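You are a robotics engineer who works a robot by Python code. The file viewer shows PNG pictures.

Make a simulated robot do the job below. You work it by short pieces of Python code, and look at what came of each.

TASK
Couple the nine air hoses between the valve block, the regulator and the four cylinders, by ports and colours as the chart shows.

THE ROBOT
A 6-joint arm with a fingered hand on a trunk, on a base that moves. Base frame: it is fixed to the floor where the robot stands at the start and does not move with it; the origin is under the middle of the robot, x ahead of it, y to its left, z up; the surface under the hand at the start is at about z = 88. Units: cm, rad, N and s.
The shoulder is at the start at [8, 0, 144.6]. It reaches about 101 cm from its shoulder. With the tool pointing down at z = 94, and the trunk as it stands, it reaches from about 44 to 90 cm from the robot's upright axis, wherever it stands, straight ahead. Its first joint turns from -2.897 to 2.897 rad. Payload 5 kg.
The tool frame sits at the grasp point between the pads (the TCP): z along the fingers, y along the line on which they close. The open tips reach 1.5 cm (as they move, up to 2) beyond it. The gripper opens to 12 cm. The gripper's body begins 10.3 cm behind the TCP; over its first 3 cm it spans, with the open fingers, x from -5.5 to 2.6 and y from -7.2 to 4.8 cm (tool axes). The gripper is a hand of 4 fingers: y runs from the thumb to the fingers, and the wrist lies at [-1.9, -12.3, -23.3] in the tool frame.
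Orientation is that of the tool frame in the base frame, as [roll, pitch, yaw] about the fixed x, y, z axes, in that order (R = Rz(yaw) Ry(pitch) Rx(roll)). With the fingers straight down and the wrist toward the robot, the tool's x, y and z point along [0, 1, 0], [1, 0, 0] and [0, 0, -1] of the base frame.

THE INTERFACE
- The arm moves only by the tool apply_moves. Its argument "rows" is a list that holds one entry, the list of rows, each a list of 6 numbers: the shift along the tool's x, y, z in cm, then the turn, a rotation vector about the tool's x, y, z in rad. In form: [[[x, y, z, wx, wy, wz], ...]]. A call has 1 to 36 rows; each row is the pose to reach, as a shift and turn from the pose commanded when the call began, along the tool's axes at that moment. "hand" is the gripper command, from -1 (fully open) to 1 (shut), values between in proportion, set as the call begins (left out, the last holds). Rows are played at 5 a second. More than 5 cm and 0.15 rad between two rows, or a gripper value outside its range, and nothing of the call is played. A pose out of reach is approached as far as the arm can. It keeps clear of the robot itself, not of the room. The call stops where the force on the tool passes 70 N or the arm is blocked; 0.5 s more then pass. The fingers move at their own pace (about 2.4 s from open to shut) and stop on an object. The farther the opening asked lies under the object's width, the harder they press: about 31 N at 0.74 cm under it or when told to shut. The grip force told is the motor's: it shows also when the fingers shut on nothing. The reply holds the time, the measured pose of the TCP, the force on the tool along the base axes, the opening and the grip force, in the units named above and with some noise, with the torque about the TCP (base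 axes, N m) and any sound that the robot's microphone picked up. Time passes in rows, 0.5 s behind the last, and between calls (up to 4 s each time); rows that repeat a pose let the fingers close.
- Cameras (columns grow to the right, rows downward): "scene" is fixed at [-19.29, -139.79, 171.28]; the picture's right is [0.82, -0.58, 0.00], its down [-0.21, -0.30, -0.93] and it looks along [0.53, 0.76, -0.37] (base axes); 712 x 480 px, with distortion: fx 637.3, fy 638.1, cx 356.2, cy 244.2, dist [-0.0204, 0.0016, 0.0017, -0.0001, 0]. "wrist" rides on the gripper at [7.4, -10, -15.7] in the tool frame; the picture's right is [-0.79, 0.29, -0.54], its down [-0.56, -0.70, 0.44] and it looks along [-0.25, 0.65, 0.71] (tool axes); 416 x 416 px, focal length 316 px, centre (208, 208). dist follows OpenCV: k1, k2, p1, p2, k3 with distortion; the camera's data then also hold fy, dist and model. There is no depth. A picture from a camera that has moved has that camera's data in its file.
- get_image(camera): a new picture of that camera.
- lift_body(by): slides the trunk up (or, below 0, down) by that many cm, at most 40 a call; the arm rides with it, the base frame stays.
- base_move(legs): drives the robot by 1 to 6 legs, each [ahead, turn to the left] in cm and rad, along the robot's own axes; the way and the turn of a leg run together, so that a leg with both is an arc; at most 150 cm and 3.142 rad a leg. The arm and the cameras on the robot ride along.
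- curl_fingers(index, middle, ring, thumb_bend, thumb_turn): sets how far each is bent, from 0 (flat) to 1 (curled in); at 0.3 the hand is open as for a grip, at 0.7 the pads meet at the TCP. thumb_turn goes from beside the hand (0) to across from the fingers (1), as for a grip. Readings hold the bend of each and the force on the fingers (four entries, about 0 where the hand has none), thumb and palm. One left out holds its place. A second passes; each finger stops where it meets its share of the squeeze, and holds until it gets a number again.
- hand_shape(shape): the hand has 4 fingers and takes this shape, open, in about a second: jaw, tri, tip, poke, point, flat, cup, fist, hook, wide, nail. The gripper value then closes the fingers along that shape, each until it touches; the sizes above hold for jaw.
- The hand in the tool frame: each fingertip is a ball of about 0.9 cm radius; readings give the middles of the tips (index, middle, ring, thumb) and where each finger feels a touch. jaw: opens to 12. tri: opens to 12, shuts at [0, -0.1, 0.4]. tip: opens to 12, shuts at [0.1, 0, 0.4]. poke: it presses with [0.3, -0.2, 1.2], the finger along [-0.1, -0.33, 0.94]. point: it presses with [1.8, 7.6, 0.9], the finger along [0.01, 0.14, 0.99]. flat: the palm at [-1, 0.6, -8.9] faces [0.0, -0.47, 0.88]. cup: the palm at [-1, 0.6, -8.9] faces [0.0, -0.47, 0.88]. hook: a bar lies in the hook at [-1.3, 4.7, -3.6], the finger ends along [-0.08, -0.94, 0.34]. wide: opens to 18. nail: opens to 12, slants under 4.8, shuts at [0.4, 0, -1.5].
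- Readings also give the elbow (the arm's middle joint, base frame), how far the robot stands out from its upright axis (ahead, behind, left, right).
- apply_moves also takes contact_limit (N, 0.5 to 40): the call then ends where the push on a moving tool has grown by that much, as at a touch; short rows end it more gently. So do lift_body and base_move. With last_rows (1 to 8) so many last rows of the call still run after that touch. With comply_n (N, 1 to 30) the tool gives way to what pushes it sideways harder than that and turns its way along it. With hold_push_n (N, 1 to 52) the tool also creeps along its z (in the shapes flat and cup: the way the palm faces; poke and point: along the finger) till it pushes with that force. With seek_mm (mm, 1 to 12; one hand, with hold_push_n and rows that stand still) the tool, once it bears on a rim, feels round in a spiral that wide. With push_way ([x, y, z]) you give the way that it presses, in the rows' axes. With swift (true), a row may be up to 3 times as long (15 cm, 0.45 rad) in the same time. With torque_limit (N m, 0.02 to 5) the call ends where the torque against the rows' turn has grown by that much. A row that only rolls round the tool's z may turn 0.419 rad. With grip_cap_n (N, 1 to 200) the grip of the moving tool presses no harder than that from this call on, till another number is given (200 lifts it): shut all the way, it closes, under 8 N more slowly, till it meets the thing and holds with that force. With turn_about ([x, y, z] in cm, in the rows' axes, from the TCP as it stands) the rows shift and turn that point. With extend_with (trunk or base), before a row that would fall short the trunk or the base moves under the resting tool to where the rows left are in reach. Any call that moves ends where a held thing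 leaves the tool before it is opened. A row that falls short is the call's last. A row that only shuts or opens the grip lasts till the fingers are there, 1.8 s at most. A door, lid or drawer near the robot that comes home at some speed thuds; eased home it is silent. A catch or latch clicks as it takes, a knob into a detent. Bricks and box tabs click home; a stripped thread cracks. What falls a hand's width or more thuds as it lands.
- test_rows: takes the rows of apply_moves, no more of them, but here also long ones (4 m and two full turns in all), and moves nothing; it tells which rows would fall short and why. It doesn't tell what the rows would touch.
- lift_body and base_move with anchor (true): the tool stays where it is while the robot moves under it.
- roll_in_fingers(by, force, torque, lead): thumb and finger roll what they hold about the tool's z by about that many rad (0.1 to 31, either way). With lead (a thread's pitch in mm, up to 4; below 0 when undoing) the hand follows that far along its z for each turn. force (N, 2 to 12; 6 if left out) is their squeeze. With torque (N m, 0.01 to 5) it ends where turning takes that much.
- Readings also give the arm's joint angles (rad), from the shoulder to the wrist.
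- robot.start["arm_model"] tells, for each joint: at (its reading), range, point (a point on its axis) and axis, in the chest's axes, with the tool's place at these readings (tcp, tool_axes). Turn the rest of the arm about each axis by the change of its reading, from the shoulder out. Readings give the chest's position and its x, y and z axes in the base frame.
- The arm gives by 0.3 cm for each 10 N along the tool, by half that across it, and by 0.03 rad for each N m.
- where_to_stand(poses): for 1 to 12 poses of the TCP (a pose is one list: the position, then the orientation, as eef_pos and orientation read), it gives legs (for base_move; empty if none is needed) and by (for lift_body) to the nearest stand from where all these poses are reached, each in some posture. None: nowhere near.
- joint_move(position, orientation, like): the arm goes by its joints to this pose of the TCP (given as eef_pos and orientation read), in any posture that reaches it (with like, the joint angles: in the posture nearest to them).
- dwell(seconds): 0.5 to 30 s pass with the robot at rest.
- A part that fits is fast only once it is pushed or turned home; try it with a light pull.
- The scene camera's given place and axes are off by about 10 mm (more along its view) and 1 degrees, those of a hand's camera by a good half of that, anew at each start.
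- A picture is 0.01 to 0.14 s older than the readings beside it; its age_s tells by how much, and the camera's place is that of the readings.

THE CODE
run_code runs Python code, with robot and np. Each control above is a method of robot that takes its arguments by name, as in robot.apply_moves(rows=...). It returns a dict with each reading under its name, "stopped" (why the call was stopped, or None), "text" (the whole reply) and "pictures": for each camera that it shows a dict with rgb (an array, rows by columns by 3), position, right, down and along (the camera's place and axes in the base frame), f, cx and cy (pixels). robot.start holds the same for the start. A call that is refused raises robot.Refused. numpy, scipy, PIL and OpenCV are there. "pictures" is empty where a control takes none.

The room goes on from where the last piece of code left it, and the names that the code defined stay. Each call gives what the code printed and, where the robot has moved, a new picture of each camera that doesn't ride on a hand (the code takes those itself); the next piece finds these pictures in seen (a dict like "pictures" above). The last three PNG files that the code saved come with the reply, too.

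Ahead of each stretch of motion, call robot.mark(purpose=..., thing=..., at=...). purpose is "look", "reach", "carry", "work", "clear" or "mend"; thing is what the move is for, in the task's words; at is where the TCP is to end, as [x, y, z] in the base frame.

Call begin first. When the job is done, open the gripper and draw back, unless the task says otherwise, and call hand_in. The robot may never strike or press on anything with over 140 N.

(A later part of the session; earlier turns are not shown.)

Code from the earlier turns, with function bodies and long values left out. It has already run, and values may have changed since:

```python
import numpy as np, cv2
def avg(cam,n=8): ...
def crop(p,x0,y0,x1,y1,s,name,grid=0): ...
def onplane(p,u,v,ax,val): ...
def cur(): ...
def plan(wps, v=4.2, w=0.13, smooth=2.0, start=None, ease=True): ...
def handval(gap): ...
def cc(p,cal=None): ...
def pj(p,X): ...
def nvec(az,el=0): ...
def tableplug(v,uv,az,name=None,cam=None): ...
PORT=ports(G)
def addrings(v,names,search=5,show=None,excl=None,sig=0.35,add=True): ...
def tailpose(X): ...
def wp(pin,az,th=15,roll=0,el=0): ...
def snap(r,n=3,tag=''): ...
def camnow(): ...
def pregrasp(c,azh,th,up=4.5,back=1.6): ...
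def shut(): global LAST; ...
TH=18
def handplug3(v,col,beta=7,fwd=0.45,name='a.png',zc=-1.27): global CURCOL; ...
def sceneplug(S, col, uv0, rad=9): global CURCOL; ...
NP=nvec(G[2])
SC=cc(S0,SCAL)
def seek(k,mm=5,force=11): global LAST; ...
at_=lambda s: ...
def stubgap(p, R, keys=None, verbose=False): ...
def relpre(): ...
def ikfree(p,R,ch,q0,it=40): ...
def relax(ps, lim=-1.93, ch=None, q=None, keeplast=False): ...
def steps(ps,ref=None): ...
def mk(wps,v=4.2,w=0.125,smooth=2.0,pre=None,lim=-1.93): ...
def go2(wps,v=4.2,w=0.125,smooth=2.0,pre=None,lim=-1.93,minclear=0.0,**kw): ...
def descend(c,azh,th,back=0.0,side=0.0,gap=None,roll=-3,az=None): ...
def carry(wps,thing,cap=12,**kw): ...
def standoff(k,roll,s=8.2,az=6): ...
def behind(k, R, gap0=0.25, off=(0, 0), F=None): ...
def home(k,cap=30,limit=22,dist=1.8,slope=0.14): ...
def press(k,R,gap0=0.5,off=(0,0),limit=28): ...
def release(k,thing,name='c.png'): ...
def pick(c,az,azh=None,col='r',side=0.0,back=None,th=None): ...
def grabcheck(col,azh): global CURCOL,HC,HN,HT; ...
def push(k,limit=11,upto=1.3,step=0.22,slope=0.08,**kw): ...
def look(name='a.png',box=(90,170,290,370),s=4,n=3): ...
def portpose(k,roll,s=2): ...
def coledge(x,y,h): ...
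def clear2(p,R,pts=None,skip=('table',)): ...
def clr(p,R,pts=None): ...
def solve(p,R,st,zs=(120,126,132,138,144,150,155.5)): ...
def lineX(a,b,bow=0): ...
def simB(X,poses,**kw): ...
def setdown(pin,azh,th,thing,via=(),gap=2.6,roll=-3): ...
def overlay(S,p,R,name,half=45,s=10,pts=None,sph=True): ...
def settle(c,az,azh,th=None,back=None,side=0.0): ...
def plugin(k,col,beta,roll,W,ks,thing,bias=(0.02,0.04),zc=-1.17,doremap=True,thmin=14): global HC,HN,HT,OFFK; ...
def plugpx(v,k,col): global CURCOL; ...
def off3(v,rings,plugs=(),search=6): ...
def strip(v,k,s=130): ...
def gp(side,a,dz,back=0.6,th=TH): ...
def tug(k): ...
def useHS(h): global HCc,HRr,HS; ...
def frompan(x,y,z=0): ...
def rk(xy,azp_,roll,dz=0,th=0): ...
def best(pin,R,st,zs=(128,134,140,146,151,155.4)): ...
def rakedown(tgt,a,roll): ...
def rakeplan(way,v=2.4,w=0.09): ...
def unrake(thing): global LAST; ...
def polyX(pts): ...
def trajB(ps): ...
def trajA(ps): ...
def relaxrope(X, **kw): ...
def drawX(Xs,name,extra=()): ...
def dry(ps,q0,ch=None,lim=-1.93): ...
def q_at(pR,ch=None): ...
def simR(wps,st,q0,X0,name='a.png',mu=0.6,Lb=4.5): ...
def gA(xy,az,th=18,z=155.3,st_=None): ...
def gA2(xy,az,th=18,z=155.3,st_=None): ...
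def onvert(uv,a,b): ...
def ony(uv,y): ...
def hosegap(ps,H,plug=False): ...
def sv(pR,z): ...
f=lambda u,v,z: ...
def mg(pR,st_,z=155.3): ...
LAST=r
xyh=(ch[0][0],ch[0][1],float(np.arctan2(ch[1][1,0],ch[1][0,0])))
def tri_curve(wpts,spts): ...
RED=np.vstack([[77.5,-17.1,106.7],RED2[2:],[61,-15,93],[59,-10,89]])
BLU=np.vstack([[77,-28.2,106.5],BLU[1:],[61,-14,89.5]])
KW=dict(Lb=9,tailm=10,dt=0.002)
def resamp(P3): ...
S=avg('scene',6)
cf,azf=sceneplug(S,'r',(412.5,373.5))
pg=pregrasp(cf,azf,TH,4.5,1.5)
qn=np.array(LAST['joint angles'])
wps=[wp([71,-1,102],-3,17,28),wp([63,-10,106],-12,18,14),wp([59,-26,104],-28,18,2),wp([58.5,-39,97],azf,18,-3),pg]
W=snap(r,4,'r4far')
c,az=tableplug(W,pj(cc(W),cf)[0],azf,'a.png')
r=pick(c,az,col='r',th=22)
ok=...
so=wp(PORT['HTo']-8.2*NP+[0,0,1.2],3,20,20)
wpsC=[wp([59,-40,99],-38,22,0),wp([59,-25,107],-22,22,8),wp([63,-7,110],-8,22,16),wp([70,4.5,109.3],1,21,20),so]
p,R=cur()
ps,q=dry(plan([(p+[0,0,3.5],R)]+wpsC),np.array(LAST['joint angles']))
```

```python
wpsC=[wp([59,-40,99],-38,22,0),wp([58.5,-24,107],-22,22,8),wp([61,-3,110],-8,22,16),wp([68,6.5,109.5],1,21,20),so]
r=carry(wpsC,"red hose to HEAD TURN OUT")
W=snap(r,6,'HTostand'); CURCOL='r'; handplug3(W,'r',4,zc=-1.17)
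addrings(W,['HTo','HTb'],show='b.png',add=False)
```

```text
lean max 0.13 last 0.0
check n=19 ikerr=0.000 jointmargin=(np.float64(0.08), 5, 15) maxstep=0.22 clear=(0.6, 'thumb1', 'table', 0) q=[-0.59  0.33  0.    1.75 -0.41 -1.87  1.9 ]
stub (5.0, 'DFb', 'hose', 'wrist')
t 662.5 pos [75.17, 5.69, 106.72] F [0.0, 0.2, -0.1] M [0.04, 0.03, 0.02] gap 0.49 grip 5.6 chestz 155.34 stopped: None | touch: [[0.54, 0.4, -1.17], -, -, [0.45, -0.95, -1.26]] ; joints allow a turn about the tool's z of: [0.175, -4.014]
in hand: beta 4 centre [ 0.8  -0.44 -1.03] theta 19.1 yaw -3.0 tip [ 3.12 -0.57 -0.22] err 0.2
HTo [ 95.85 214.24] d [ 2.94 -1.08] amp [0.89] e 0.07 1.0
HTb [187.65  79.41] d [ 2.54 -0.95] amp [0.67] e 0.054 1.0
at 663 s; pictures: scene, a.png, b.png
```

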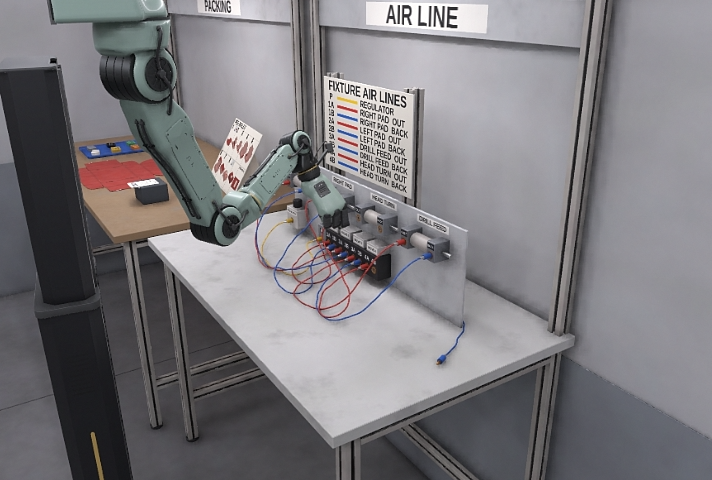

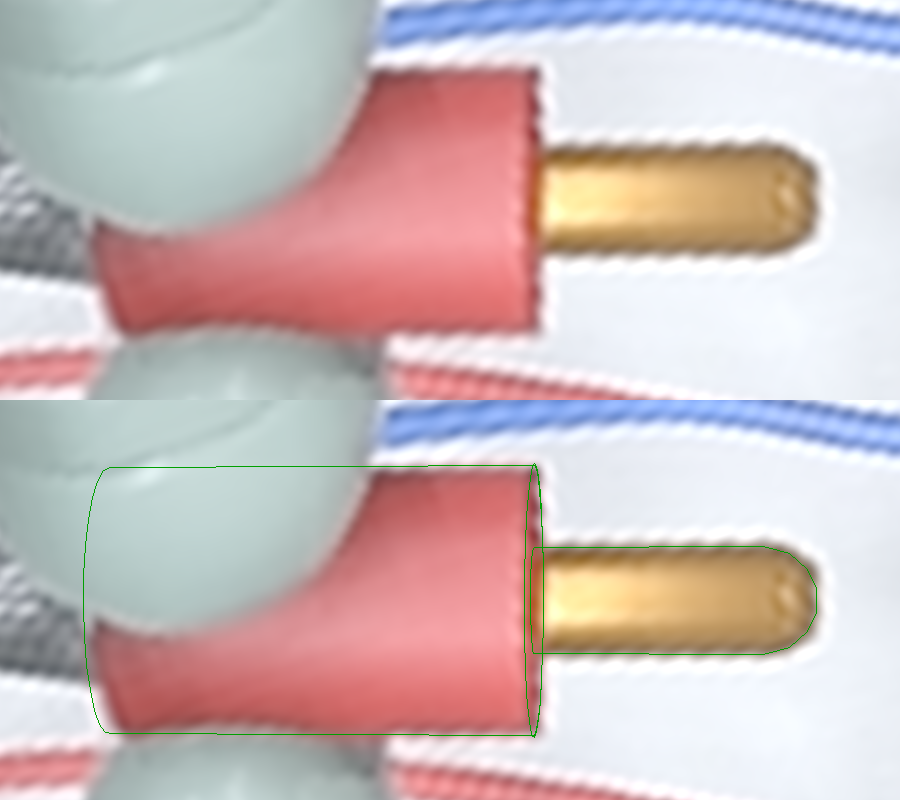

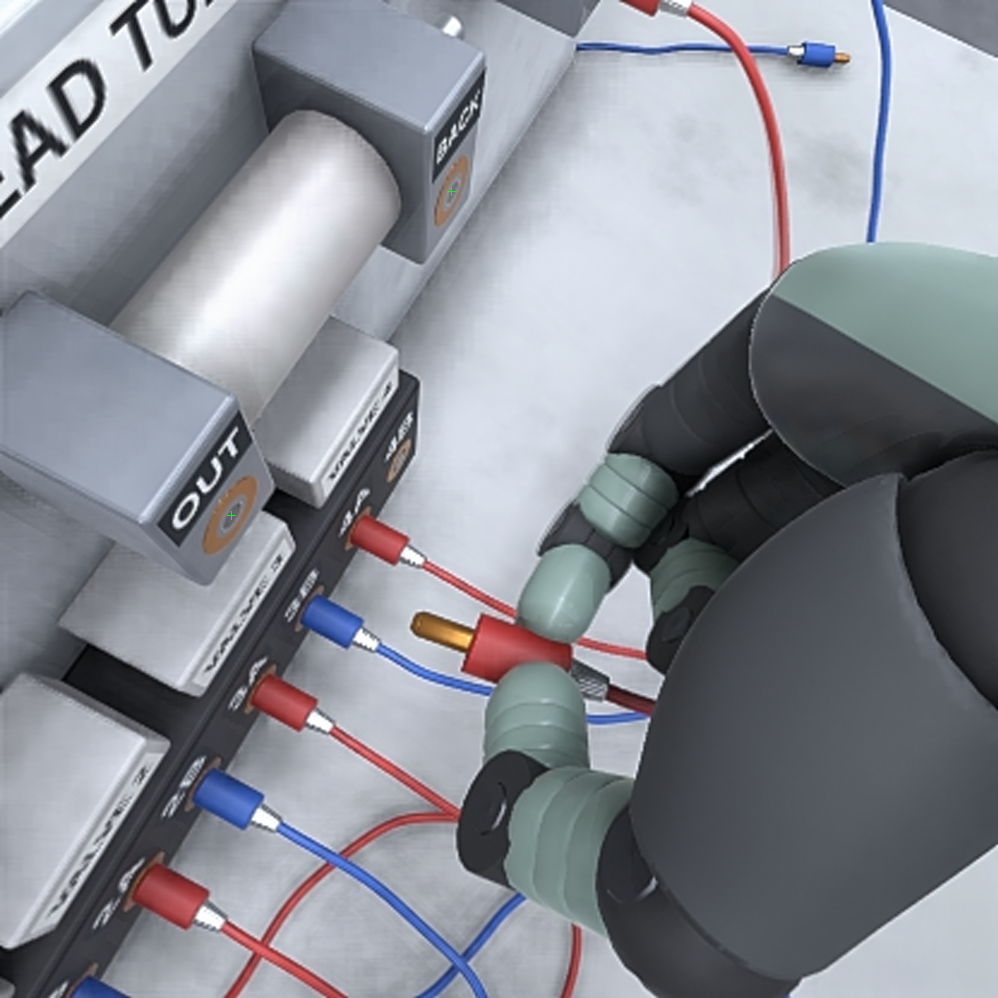

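```python
ok=plugin('HTo','r',3,20,W,['HTo'],"red hose to HEAD TURN OUT",bias=(0,0.15),doremap=False); print(ok)
W2=look('b.png')
```

```text
in hand: beta 3 centre [ 0.8  -0.44 -1.02] theta 19.9 yaw -2.5 tip [ 3.11 -0.55 -0.18] err 0.199
HTo px [ 2.94 -1.08] amp [0.89] 0.07
local offset (in,left,up) -0.12 -0.12 0.04
check n=4 ikerr=0.000 jointmargin=(np.float64(0.14), 5, 0) maxstep=0.11 clear=(1.1, 'thumb1', 'barrel', 3) q=[-0.55  0.5   0.    1.45 -0.41 -1.81  2.04]
t 664.0 pos [79.39, 5.56, 105.86] F [-0.4, -0.4, 0.4] M [-0.01, -0.01, -0.01] gap 0.48 grip 5.8 chestz 155.34 stopped: None | touch: [[0.44, 0.45, -1.2], -, -, [0.3, -0.89, -1.25]] ; joints allow a turn about the tool's z of: [0.349, -4.538]
HTo tip-port (in, left, up) [-0.69  0.13  0.08] dir [1. 0. 0.]
t 666.0 pos [80.84, 5.32, 106.07] F [-6.8, 3.1, 1.5] M [-0.04, -0.12, 0.05] gap 0.48 grip 14.9 chestz 155.26 stopped: None | touch: [[0.21, 0.34, -0.98], -, -, [0.66, -1.02, -0.85]] ; joints allow a turn about the tool's z of: [0.524, -4.712]
HTo tip-port (in, left, up) [ 0.71 -0.26  0.24] dir [ 1. -0. -0.]
[11.8, 0.1, 0.1, 0.1, 14.3, 0.0] [0.46, 1.02, -1.45] [0.19, -1.62, -1.71]
t 667.9 pos [81.95, 5.38, 106.35] F [-16.8, 2.9, 1.6] M [0.0, -0.21, -0.03] gap 0.3 grip 30.3 chestz 155.36 stopped: None | touch: [[0.32, 0.44, -1.06], -, -, [0.43, -0.96, -0.9]] ; joints allow a turn about the tool's z of: [1.047, -4.712] ; heard: snap
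HTo tip-port (in, left, up) [ 1.64 -0.    0.45] dir [ 1. -0. -0.]
[27.3, 0.1, 0.0, 0.1, 28.2, 0.0] [0.61, 0.97, -1.38] [0.11, -1.42, -1.56] SNAP
t 668.8 pos [81.71, 5.54, 106.29] F [3.9, 2.0, -0.4] M [-0.04, 0.05, 0.06] gap 0.25 grip 22.5 chestz 155.32 stopped: None | touch: [[0.52, 0.36, -1.04], -, -, [0.47, -0.94, -0.88]] ; joints allow a turn about the tool's z of: [0.524, -4.712]
HTo tip-port (in, left, up) [ 1.47 -0.    0.41] dir [ 1. -0. -0.]
pull 3.8
True
at 669 s; pictures: scene, a.png, b.png
```

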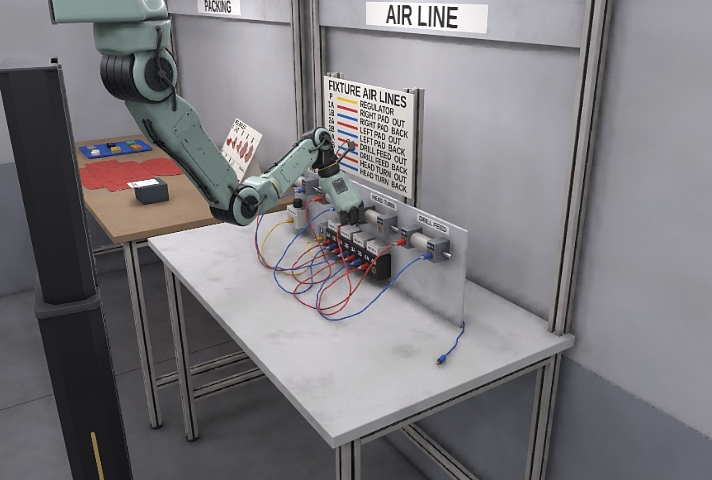

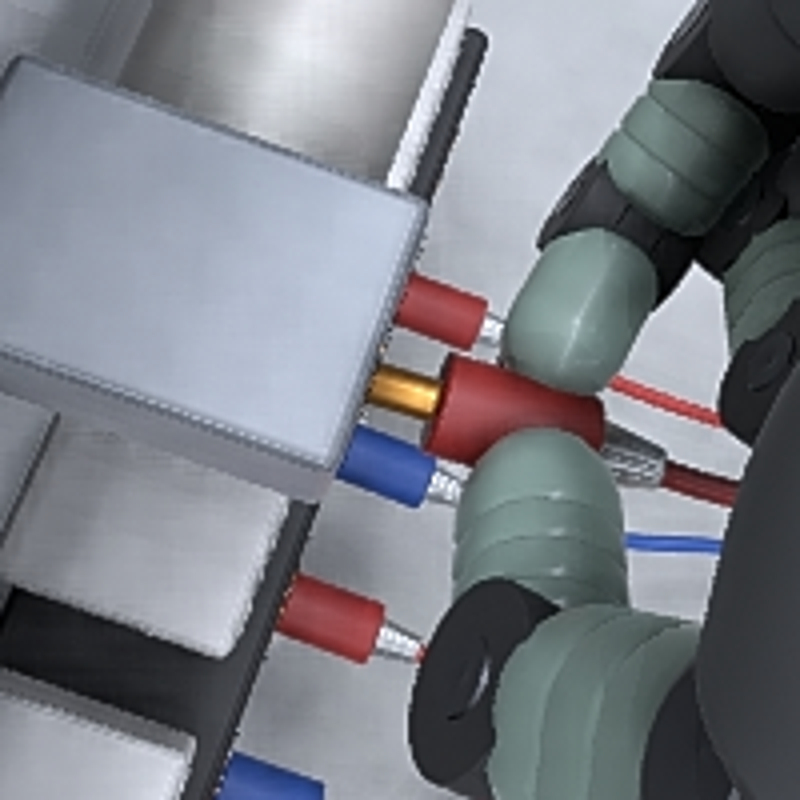

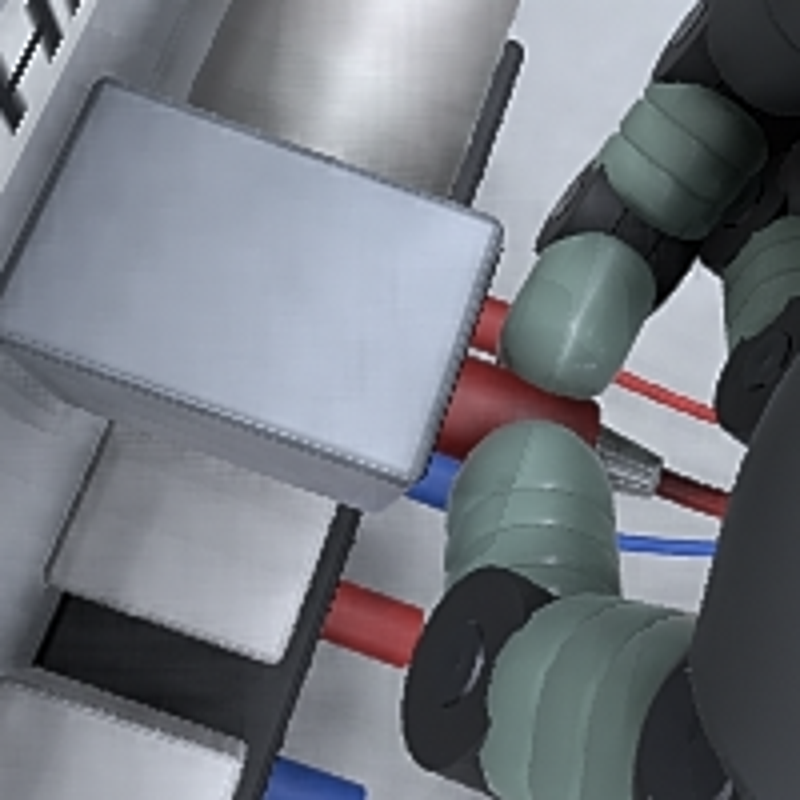

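```python
Wd=release('HTo',"red hose to HEAD TURN OUT")
S=avg('scene',6); cb2,azb2=sceneplug(S,'b',(441,359.5))
if azb2>-90 and azb2<90: azb2-=180
pg=pregrasp(cb2,azb2+180,0,4.5,0); qn=np.array(LAST['joint angles'])
wps=[wp([72,0,113.5],-3,20,16),wp([69,-20,113],3,16,6),wp([69,-38,106],15,8,0),wp([71,-44.5,97],azb2+180,1,-3),pg]
ps,q=dry(plan(wps),qn); g1,g2=hosegap(ps,RED),hosegap(ps,BLU); print(g1,g2,min(stubgap(*x)[0] for x in ps[1:]))
assert min(g1[0],g2[0])>2
robot.mark(purpose="reach",thing="blue hose for 4B",at=list(pg[0]))
r=go2(wps,hand=handval(2.6),minclear=0.5)
W=snap(r,4,'b4pre'); CURCOL='b'; c,az=tableplug(W,pj(cc(W),cb2)[0],azb2,'a.png')
```

```text
lean max 0.0 last 0.0
t 670.4 pos [78.76, 4.6, 108.8] F [0.0, -0.3, -0.3] M [0.01, -0.01, 0.05] gap 2.77 grip 0.1 chestz 155.32 stopped: None | joints allow a turn about the tool's z of: [0.175, -4.189]
scene plug [ 71.58 -45.09] az -157 cost 5.7
lean max 0.12 last 0.0
n 17 err 0.0 margin 0.08 colgap 18.7 clr 5.6 elbow z 116.0 q3max 2.07 steps [4.07 0.07]
(8.1, 4.5, 'indexD') (2.4, 16.0, 'cam') (1.7, 'DFb', 'hose', 'cam')
lean max 0.12 last 0.0
check n=17 ikerr=0.000 jointmargin=(np.float64(0.08), 5, 1) maxstep=0.17 clear=(4.5, 'thumb1', 'table', 16) q=[ 0.31  0.33  0.    1.25 -0.47 -1.05  0.79]
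stub (1.7, 'DFb', 'hose', 'cam')
t 674.3 pos [70.9, -45.02, 91.6] F [-0.3, -0.4, 1.1] M [0.0, 0.0, -0.01] gap 2.72 grip 0.1 chestz 155.37 stopped: None | joints allow a turn about the tool's z of: [1.047, -1.92]
plug [ 71.41 -45.08  88.77] az -157.4 err 0.099
at 674 s; pictures: scene, c.png, a.png
```

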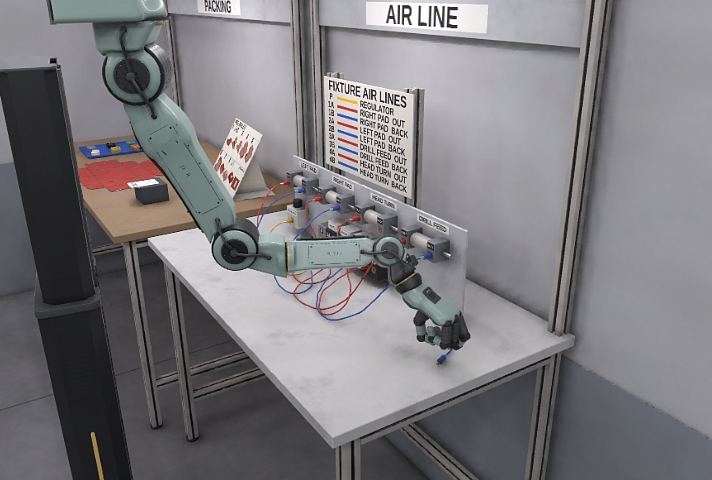

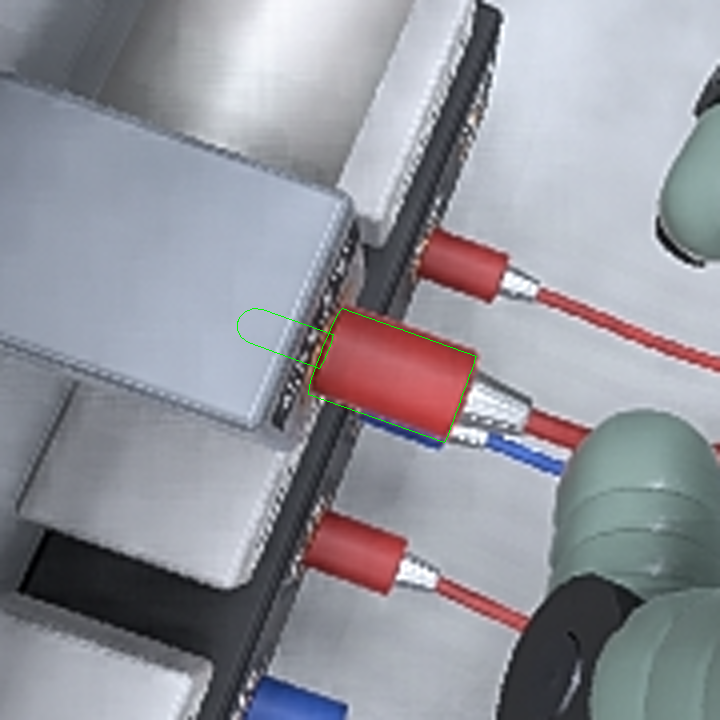

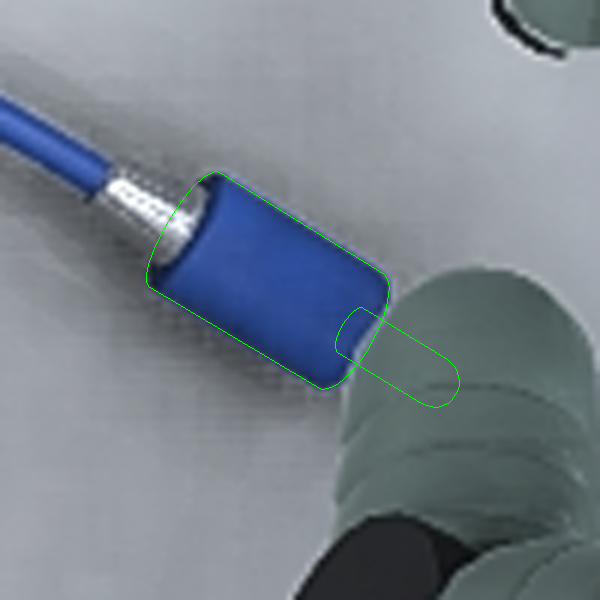

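```python
print(hosegap([wp([c[0],c[1],z],az+180,0,-3) for z in(93,91,89)],BLU))
robot.mark(purpose="reach",thing="blue hose for 4B",at=[c[0],c[1],87.4])
r=descend(c,az+180,0,back=-0.15)
if r['stopped'] and max(r['finger forces'])<6 and camnow()[0][2]<88.2:
    r=shut()
W=look('b.png',s=3)
```

```text
(1.7, 1.5, 'cam')
lean max 0.0 last 0.0
check n=9 ikerr=0.000 jointmargin=(np.float64(1.01), 5, 0) maxstep=0.07 clear=(-0.5, 'thumb1', 'table', 8) q=[ 0.31  0.36  0.    1.05 -0.53 -0.9   0.88]
t 677.5 pos [71.46, -45.19, 87.45] F [0.5, -0.6, 2.1] M [0.01, -0.01, -0.02] gap 2.74 grip 0.1 chestz 155.37 stopped: stopped in row 9: the force on the tool changed by as much as was asked; the commanded pose now lies on the row's line, as far along as the tool got | touch: [-, -, -, [0.31, -2.31, -0.7]] ; joints allow a turn about the tool's z of: [0.873, -1.745] ; stopped in row 9: the force on the tool changed by as much as was asked; the commanded pose now lies on the row's line, as far along as the tool got
tips [ 72.62 -47.26  89.03] [ 70.82 -42.98  88.91] want [ 71.55 -45.02  88.98]
t 680.0 pos [71.34, -45.18, 87.38] F [-0.5, 0.6, 3.5] M [0.06, -0.01, 0.01] gap 0.9 grip 5.4 chestz 155.37 stopped: None | mean force: [-0.61, 0.53, 4.06] ; touch: [[0.66, 0.52, -1.3], -, -, [0.29, -1.12, -1.3]] ; joints allow a turn about the tool's z of: [0.873, -1.745]
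[[0.44, 1.16, -1.42], [-1.13, -0.32, -6.72], [-3.38, -0.6, -7.59], [0.32, -1.74, -1.76]] [5.5, 0.0, 0.0, 0.1, 5.8, 0.1]
at 680 s; pictures: scene, b.png
```

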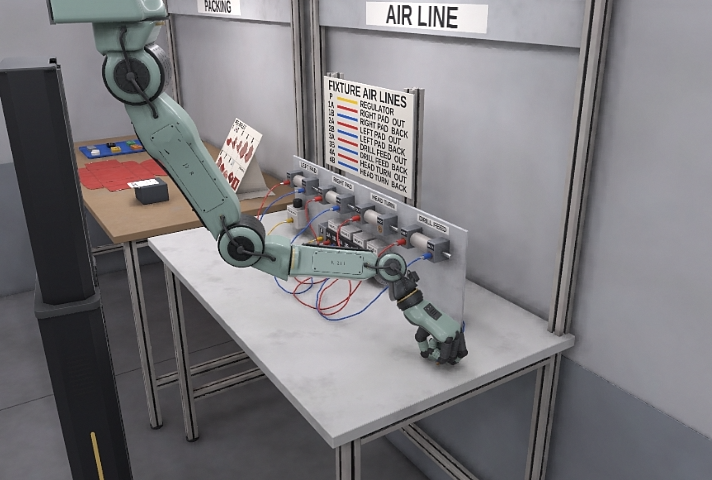

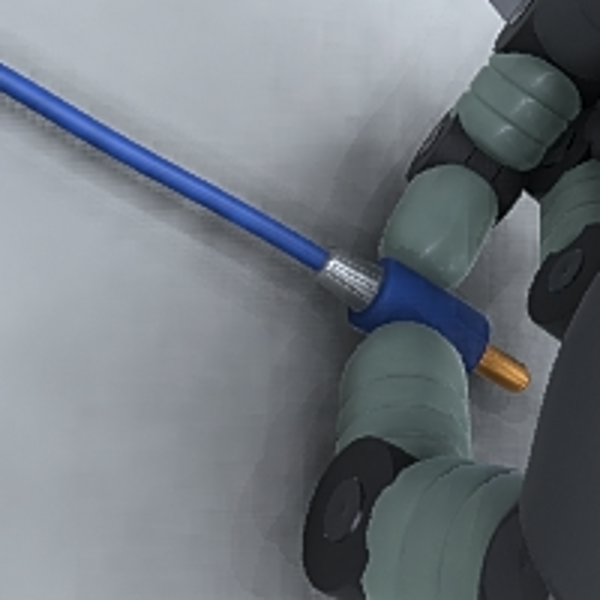

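```python
r=carry([wp([64,-47.5,95],26,0,-3),wp([37,-52,105],48,0,-3)],"blue hose for 4B")
if not r['stopped'] and 0.4<r['finger_gap']<1.0:
    wps=[wp([17,-55,111],64,0,-3)]
    robot.mark(purpose="carry",thing="blue hose for 4B",at=list(wps[-1][0]))
    r=go2(wps,v=2.4,contact_limit=5)
S=avg('scene',6); crop(S,270,180,600,460,3,'a.png')
```

```text
lean max 0.0 last 0.0
check n=12 ikerr=0.000 jointmargin=(np.float64(0.54), 5, 11) maxstep=0.17 clear=(0.5, 'thumb1', 'table', 0) q=[ 1.21  0.02  0.    2.    0.42 -1.46 -0.6 ]
stub (1.0, 'DFb', 'hose', 'cam')
t 682.9 pos [37.18, -52.28, 103.63] F [0.2, 0.3, -0.2] M [0.05, 0.0, -0.03] gap 0.58 grip 12.5 chestz 155.37 stopped: None | touch: [[0.55, 0.4, -1.34], -, -, [0.34, -0.85, -1.5]] ; joints allow a turn about the tool's z of: [1.92, -1.047]
lean max 0.01 last 0.01
check n=11 ikerr=0.000 jointmargin=(np.float64(0.08), 5, 10) maxstep=0.06 clear=(16.8, 'thumb1', 'table', 0) q=[ 1.72  0.28  0.    1.86  0.76 -1.93 -1.12]
stub (40.3, 'DFb', 'hose', 'indexP')
t 691.9 pos [17.07, -55.91, 109.71] F [-0.5, 0.8, -0.4] M [-0.01, 0.05, 0.0] gap 0.6 grip 11.3 chestz 155.37 stopped: None | touch: [[0.61, 0.34, -1.37], -, -, [0.43, -0.89, -1.53]] ; joints allow a turn about the tool's z of: [2.443, -0.175]
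at 692 s; pictures: scene, a.png
```

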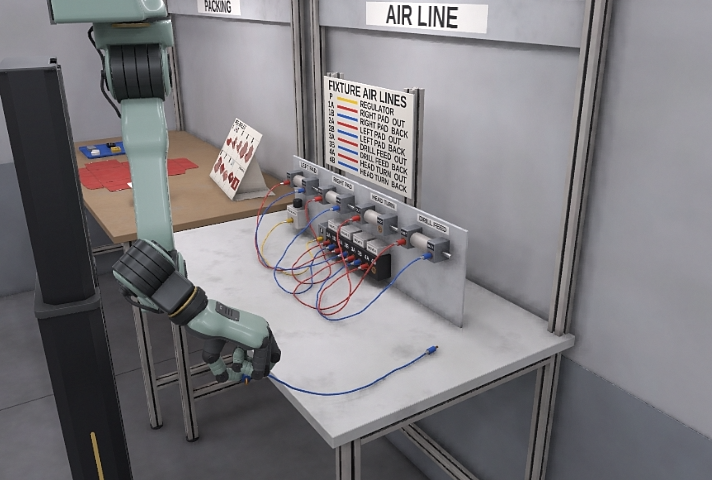

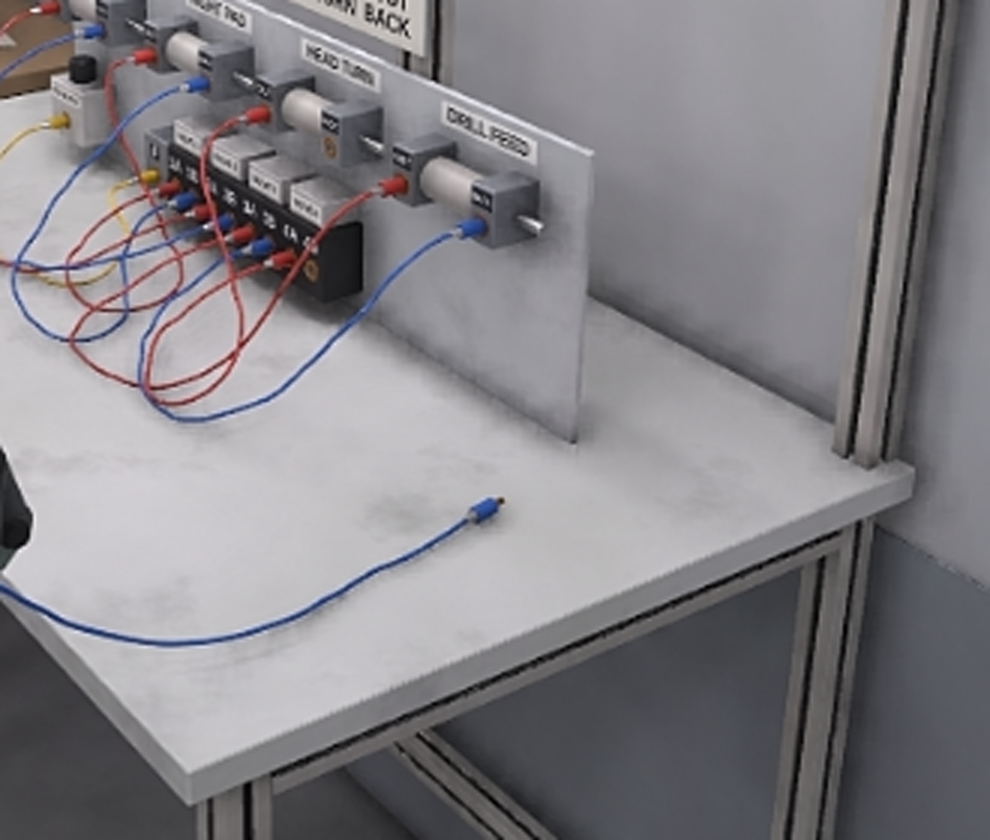

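```python
cf,azf=sceneplug(S,'b',(432,350))
p,R=cur(); qn=np.array(LAST['joint angles']); h0,n0=trajB([(p,R)])[0]
a=cf-1.1*nvec(np.radians(azf)); a[2]=88.3
sp=[(280,382),(300,391),(325,394.5),(350,391),(375,381),(395,369),(415,361)]
P3=np.array([h0]+[onvert(uv,h0,a) for uv in sp[:4]]+[onplane(SC,*uv,2,88.3) for uv in sp[4:]]+[a]); P3[:,2]=np.maximum(P3[:,2],88.3); print(P3.round(1))
Xc=resamp(P3); print(Xc[-1]); Xs=[Xc]
for top in((19,-58,122),(19,-59,126)):
    via=[wp(top,50,0,-18,-8),wp([36,-47,122],90,0,-20,-5),wp([48,-29,108],135,0,-8),wp([54,-26,96],150,0,-3),wp([59,-29,90.3],152,0,-3)]
    ps,q=dry(plan(via),qn); X,t=ropesim2(Xc,trajB(ps),**KW); Y=relaxrope(X,**KW); Xs.append(Y); print('far',tailpose(Y),'near',tailpose(Y[::-1]))
for xy in((66,-38),(66,-41),(63,-38),(63,-41),(60,-40)): print(xy,[(a,gA2(xy,a,22),hosegap([pregrasp(xy,a,22),wp([*xy,89],a,22,-3)],BLU)[0]) for a in(-45,-25)])
drawX(Xs+[RED,BLU],'a.png',[p for p,R in ps])
```

```text
scene plug [ 72.1  -40.68] az 8 cost 6.4
[[ 17.4 -54.4 111. ]
 [ 25.2 -52.4 104.9]
 [ 29.8 -51.2 100.5]
 [ 36.2 -49.6  96.1]
 [ 43.3 -47.8  93. ]
 [ 53.7 -42.5  88.3]
 [ 60.3 -41.4  88.3]
 [ 66.2 -41.5  88.3]
 [ 71.  -40.8  88.3]]
[ 74.59 -40.37  88.3 ]
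lean max 0.21 last 0.0
n 21 err 0.0 margin 0.08 colgap 11.5 clr 17.2 elbow z 114.5 q3max 2.2 steps [4.19 0.14]
far (array([ 67.8, -41.8,  88.3]), 11) near (array([ 58.2, -28.1,  88.3]), -18)
lean max 0.21 last 0.0
n 22 err 0.0 margin 0.08 colgap 11.6 clr 17.2 elbow z 114.5 q3max 2.2 steps [4.18 0.14]
far (array([ 65.6, -42.3,  88.3]), 15) near (array([ 58.2, -28.1,  88.3]), -17)
(66, -38) [(-45, (0.37, 4.7, (0.1, 'DFb', 'hose', 'cam')), 0.1), (-25, (0.63, 7.9, (-0.5, 'DFb', 'hose', 'cam')), -0.1)]
(66, -41) [(-45, (0.42, 5.4, (1.2, 'DFb', 'hose', 'wrist')), 1.6), (-25, (0.68, 7.8, (1.0, 'DFb', 'hose', 'cam')), 1.7)]
(63, -38) [(-45, (0.36, 7.7, (0.6, 'DFb', 'hose', 'cam')), 1.3), (-25, (0.63, 10.9, (1.2, 'DFb', 'hose', 'cam')), 2.3)]
(63, -41) [(-45, (0.41, 8.2, (3.3, 'DFb', 'hose', 'cam')), 3.6), (-25, (0.69, 10.8, (2.2, 'DFb', 'hose', 'cam')), 3.5)]
(60, -40) [(-45, (0.4, 10.9, (3.2, 'DFb', 'hose', 'cam')), 4.4), (-25, (0.68, 13.8, (4.2, 'DFb', 'hose', 'cam')), 5.3)]
at 692 s; pictures: a.png
```

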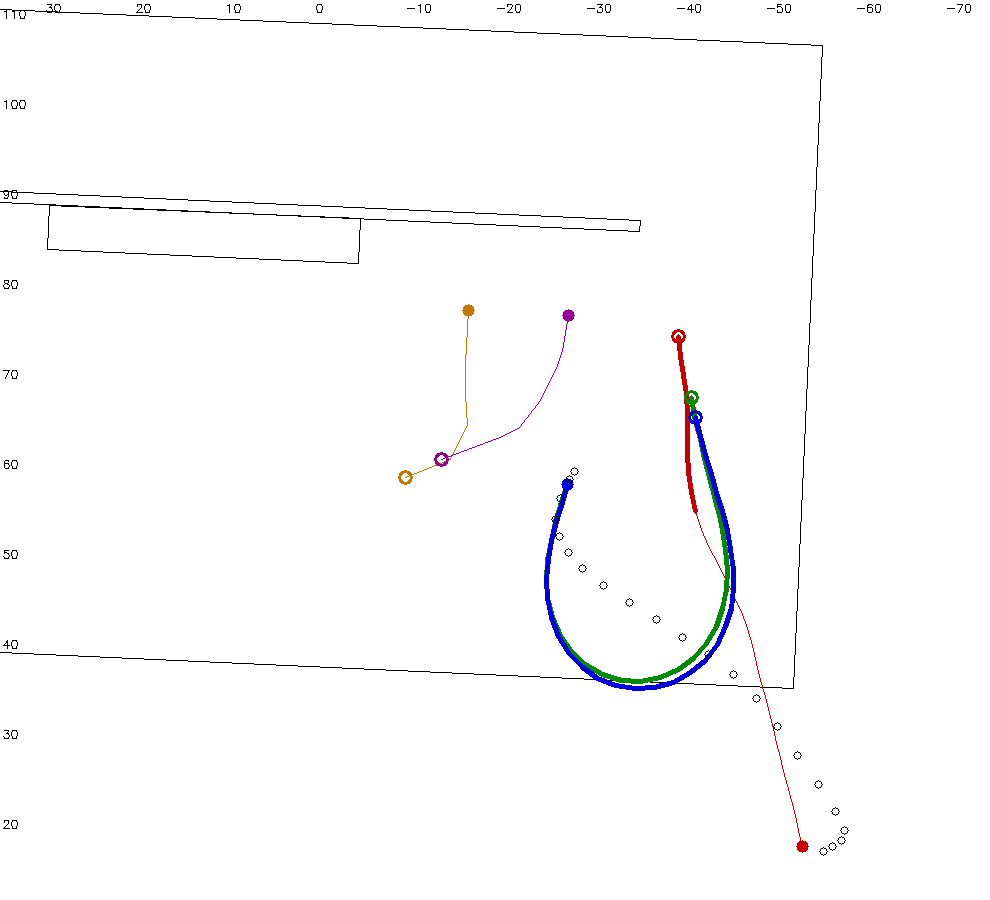

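```python
via=[wp([20,-62,127],50,0,-22,-10),wp([36,-48,123],90,0,-20,-5),wp([48,-29,108],135,0,-8),wp([54,-26,96],150,0,-3)]
r=setdown([59,-29.5],152,0,"blue hose for 4B",via=via)
S=avg('scene',6); crop(S,270,200,480,430,4,'a.png')
W=look('b.png',box=(0,0,416,416),s=2.4)
```

```text
lean max 0.21 last 0.0
check n=24 ikerr=0.000 jointmargin=(np.float64(0.07), 5, 12) maxstep=0.17 clear=(1.0, 'thumb1', 'table', 23) q=[ 0.57  0.28  0.    1.22  0.67 -1.7  -1.84]
stub (7.7, 'DFb', 'hose', 'palm2')
t 697.4 pos [59.35, -29.44, 88.49] F [0.1, 0.5, -0.7] M [-0.02, 0.02, -0.03] gap 0.56 grip 12.1 chestz 155.37 stopped: None | touch: [[0.46, 0.37, -1.09], -, -, [0.37, -0.78, -1.12]] ; joints allow a turn about the tool's z of: [4.014, -1.396]
t 698.6 pos [59.52, -29.48, 87.87] F [0.6, 0.3, 1.0] M [-0.02, -0.01, 0.0] gap 0.56 grip 12.1 chestz 155.37 stopped: stopped in row 4: the force on the tool changed by as much as was asked; the commanded pose now lies on the row's line, as far along as the tool got | touch: [[0.5, 0.4, -1.12], -, -, [0.42, -0.74, -1.15]] ; joints allow a turn about the tool's z of: [4.538, -1.396] ; stopped in row 4: the force on the tool changed by as much as was asked; the commanded pose now lies on the row's line, as far along as the tool got
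lean max 0.0 last 0.0
t 701.1 pos [59.51, -29.31, 91.74] F [0.1, -0.4, -0.3] M [-0.03, -0.02, 0.02] gap 2.71 grip 0.1 chestz 155.37 stopped: None | joints allow a turn about the tool's z of: [3.491, -0.698]
at 701 s; pictures: scene, a.png, b.png
```

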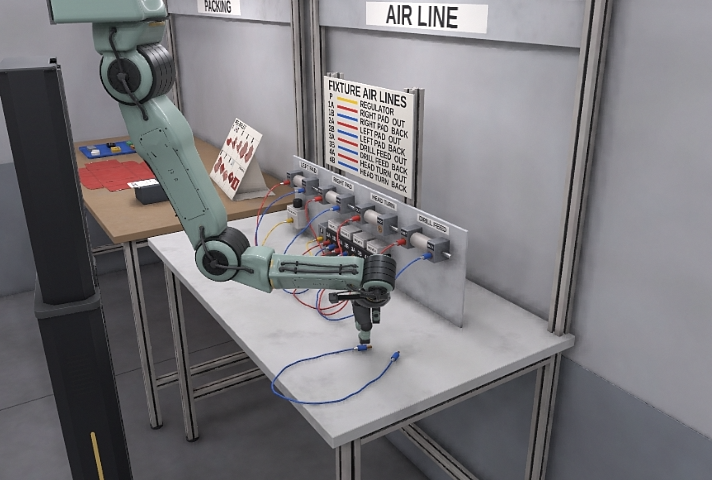

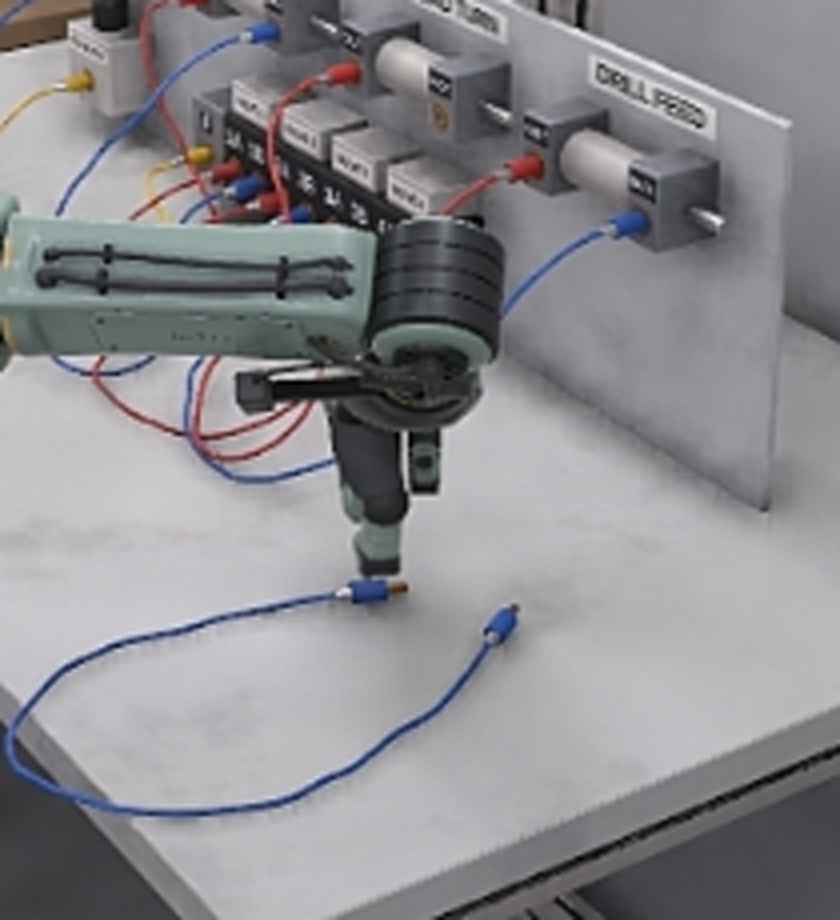

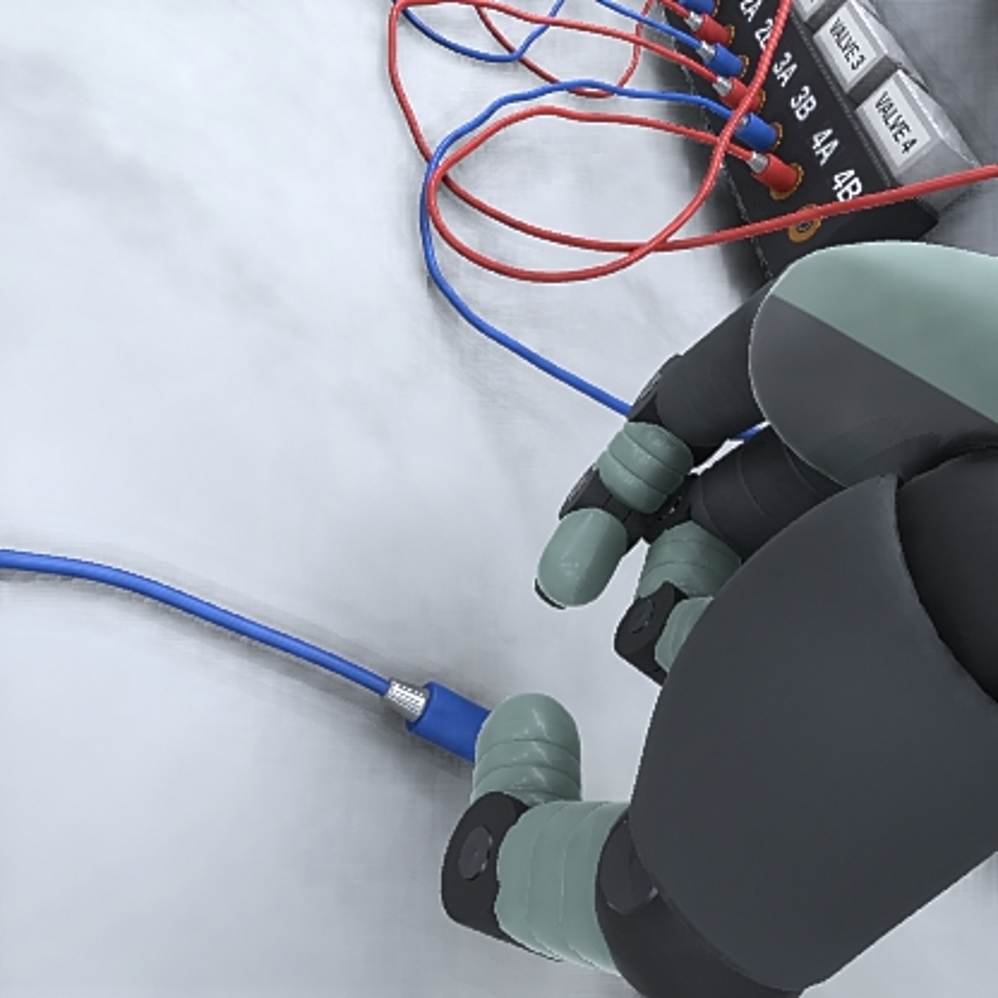

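```python
cn,azn=sceneplug(S,'b',(362,347.5)); cf,azf=sceneplug(S,'b',(395,356))
CURCOL='b'; c_,az_=tableplug(W,pj(cc(W),cn)[0],azn,None); cam=cc(W)
HTH=tri_curve([(u/2.4,v/2.4) for u,v in[(785,5),(760,85),(722,140),(700,200),(650,250),(600,272),(550,277),(490,263),(440,225)]],[(352.3,218.7),(341.7,225),(337.7,233.3),(339,246.7),(344,261.7),(348.7,276.7),(350.3,290),(346.7,301.7),(338.3,310.7),(328.3,314.3),(320,310.7)]); print(HTH.round(1))
RED3=tri_curve([(u/2.4,v/2.4) for u,v in[(995,172),(900,193),(800,217),(700,241),(620,247),(540,233),(470,200)]],[(394,244),(385,249),(375,257),(360,276),(345,295),(332,304),(316,308)]); print(RED3.round(1))
```

```text
scene plug [ 59.15 -30.03] az -26 cost 3.3
scene plug [ 63.34 -37.73] az 30 cost 6.6
plug [ 59.2  -29.63  88.77] az -24.2 err 0.114
[[ 72.4  -2.2 100.1]
 [ 70.6  -6.9  98.4]
 [ 71.7  -6.1  95.7]
 [ 68.7 -11.3  95.2]
 [ 67.  -13.2  93.6]
 [ 66.3 -12.9  91.7]
 [ 64.9 -12.6  90.3]
 [ 63.3 -11.1  88.8]
 [ 59.7 -12.7  90.6]]
[[ 67.7 -19.6 103.2]
 [ 64.2 -21.1 102. ]
 [ 60.3 -23.2 101.2]
 [ 60.  -22.1  99.3]
 [ 57.2 -23.7  99.3]
 [ 56.  -23.2  98.5]
 [ 54.7 -22.7  98.2]]
at 701 s; pictures: none, as the robot has not moved
```

```python
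HTH=np.array([[78.2,5.4,107],[73.5,3,105],[72,-3,100],[70,-7.5,96.5],[67,-12,93.3],[64.5,-12.6,90.5],[61,-12,89]])
pg=pregrasp(c_,az_,20,4.5,1.5)
wps=[wp([57.5,-32,95],90,5,-3),wp([56.5,-31.5,95],25,13,-3),pg]
ps,q=dry(plan(wps),np.array(LAST['joint angles'])); g=hosegap(ps,BLU); print(g,hosegap(ps,RED),hosegap(ps,HTH)); assert g[0]>1.5
robot.mark(purpose="reach",thing="blue hose for 4B",at=list(pg[0]))
r=go2(wps,hand=handval(2.6),w=0.135)
W=snap(r,4,'b4preA'); CURCOL='b'; c,az=tableplug(W,pj(cc(W),c_)[0],az_,'a.png')
```

```text
lean max 0.0 last 0.0
n 25 err 0.0 margin 0.26 colgap 7.9 clr 16.6 elbow z 114.5 q3max 1.93 steps [0.61 0.13]
(2.9, 0.0, 'indexP') (7.1, 0.0, 'indexP') (11.8, 24.0, 'thumb2')
lean max 0.0 last 0.0
check n=24 ikerr=0.000 jointmargin=(np.float64(0.26), 5, 0) maxstep=0.24 clear=(4.2, 'thumb1', 'table', 23) q=[-0.09 -0.11  0.    1.73 -0.77 -1.54  1.98]
stub (6.4, 'DFb', 'hose', 'palm2')
t 706.3 pos [56.78, -28.47, 91.67] F [0.3, -0.3, 0.6] M [0.0, 0.0, 0.0] gap 2.71 grip 0.0 chestz 155.37 stopped: None | joints allow a turn about the tool's z of: [1.222, -0.698]
plug [ 59.18 -29.8   88.77] az -23.8 err 0.092
at 706 s; pictures: scene, a.png
```

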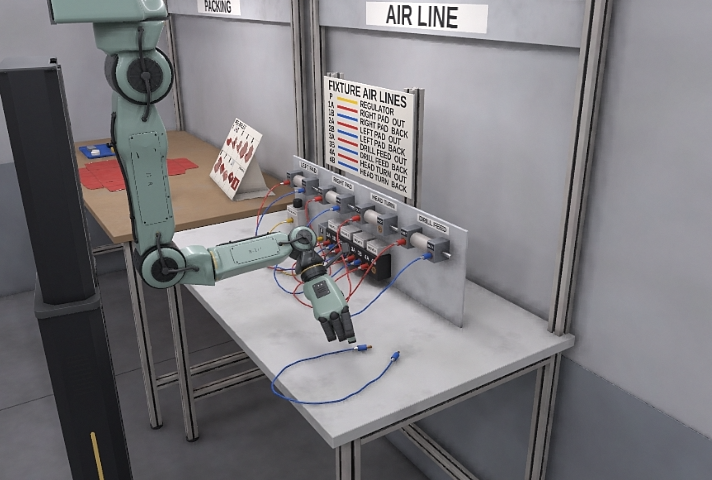

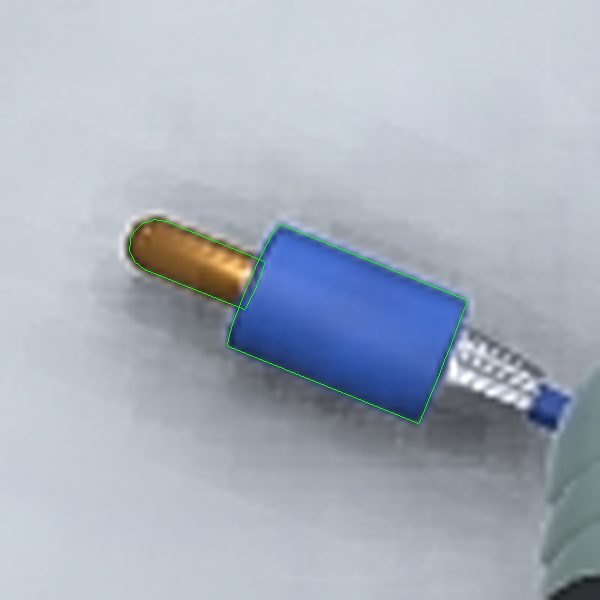

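```python
robot.mark(purpose="reach",thing="blue hose for 4B",at=[c[0],c[1],87.5])
r=pick(c,az,col='b',th=20)
ok=False
if r['stopped'] and max(r['finger forces'])<6 and camnow()[0][2]<88.2:
    ok=grabcheck('b',az)
print(ok)
hv=wp([72.5,-4,108.5],0,19,25)
wpsC=[wp([57.5,-27.5,98],-22,20,0),wp([59.5,-18,107],-15,20,10),wp([66,-7,109.5],-5,20,20),hv]
p,R=cur(); ps,q=dry(plan([(p+[0,0,3.5],R)]+wpsC),np.array(LAST['joint angles'])); print(hosegap(ps,RED,True),hosegap(ps,BLU,True),hosegap(ps,HTH,True),min(stubgap(*x)[0] for x in ps))
```

```text
lean max 0.0 last 0.0
check n=10 ikerr=0.000 jointmargin=(np.float64(0.5), 5, 0) maxstep=0.05 clear=(-0.6, 'thumb1', 'table', 9) q=[-0.06 -0.04  0.    1.52 -0.77 -1.41  2.05]
t 709.4 pos [58.9, -29.61, 87.47] F [-0.5, -0.3, 1.3] M [0.05, 0.0, -0.03] gap 2.71 grip 0.1 chestz 155.37 stopped: stopped in row 9: the force on the tool changed by as much as was asked; the commanded pose now lies on the row's line, as far along as the tool got | touch: [-, -, -, [-0.31, -2.57, -0.66]] ; joints allow a turn about the tool's z of: [1.396, -1.047] ; stopped in row 9: the force on the tool changed by as much as was asked; the commanded pose now lies on the row's line, as far along as the tool got
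tips [ 57.66 -31.8   89.35] [ 59.43 -27.47  89.25] want [ 58.74 -29.61  88.98]
t 711.9 pos [58.81, -29.58, 87.55] F [-0.4, -0.1, 5.0] M [0.07, -0.05, 0.01] gap 0.73 grip 4.8 chestz 155.37 stopped: None | mean force: [-0.03, 0.49, 4.35] ; touch: [[0.39, 0.42, -1.3], -, -, [0.06, -1.21, -1.26]] ; joints allow a turn about the tool's z of: [1.396, -1.222]
[[0.5, 1.11, -1.49], [-1.08, -0.28, -6.71], [-3.33, -0.59, -7.6], [0.29, -1.73, -1.72]] [5.2, 0.0, 0.0, 0.0, 7.2, 0.0]
in hand: beta 3 centre [ 0.74 -0.34 -1.08] theta 20.6 yaw -3.2 tip [ 3.04 -0.47 -0.21] err 0.12
plug [ 59.16 -29.57  88.77] az -20.2 err 0.134
table fit in tool [ 0.76 -0.38 -1.15] [ 0.94 -0.06  0.33]
True
lean max 0.04 last 0.0
n 12 err 0.0 margin 0.08 colgap 13.1 clr 9.2 elbow z 114.5 q3max 2.17 steps [4.05 0.08]
(6.0, 0.0, 'cam') (3.3, 0.0, 'thumb2') (5.6, 11.0, 'thumb1') (6.1, 'DFo', 'hose', 'indexP')
at 712 s; pictures: scene, c.png
```

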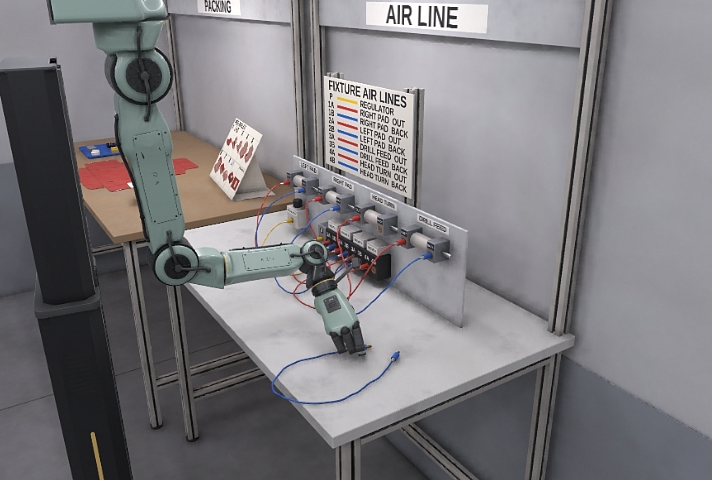

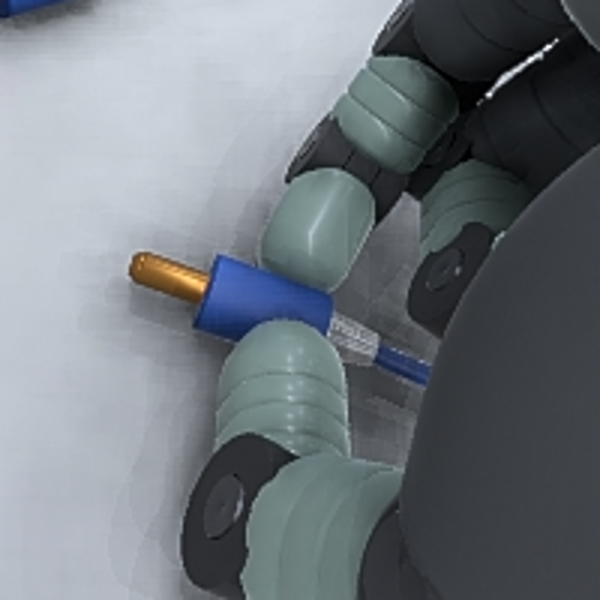

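```python
r=carry(wpsC,"blue hose to 4B")
W=look('b.png',box=(0,0,416,416),s=2.4,n=4)
S=avg('scene',6); crop(S,290,190,440,400,4.5,'a.png',grid=10)
```

```text
lean max 0.04 last 0.0
check n=13 ikerr=0.000 jointmargin=(np.float64(0.08), 5, 8) maxstep=0.16 clear=(0.7, 'thumb1', 'table', 0) q=[-0.36  0.23  0.    1.92 -0.28 -1.9   1.77]
stub (6.1, 'DFo', 'hose', 'indexP')
t 715.0 pos [72.45, -3.71, 106.94] F [0.1, -0.4, 0.4] M [-0.05, -0.01, -0.01] gap 0.51 grip 11.8 chestz 155.37 stopped: None | touch: [[0.33, 0.41, -1.31], -, -, [0.44, -0.86, -1.29]] ; joints allow a turn about the tool's z of: [0.175, -3.665]
at 715 s; pictures: scene, b.png, a.png
```

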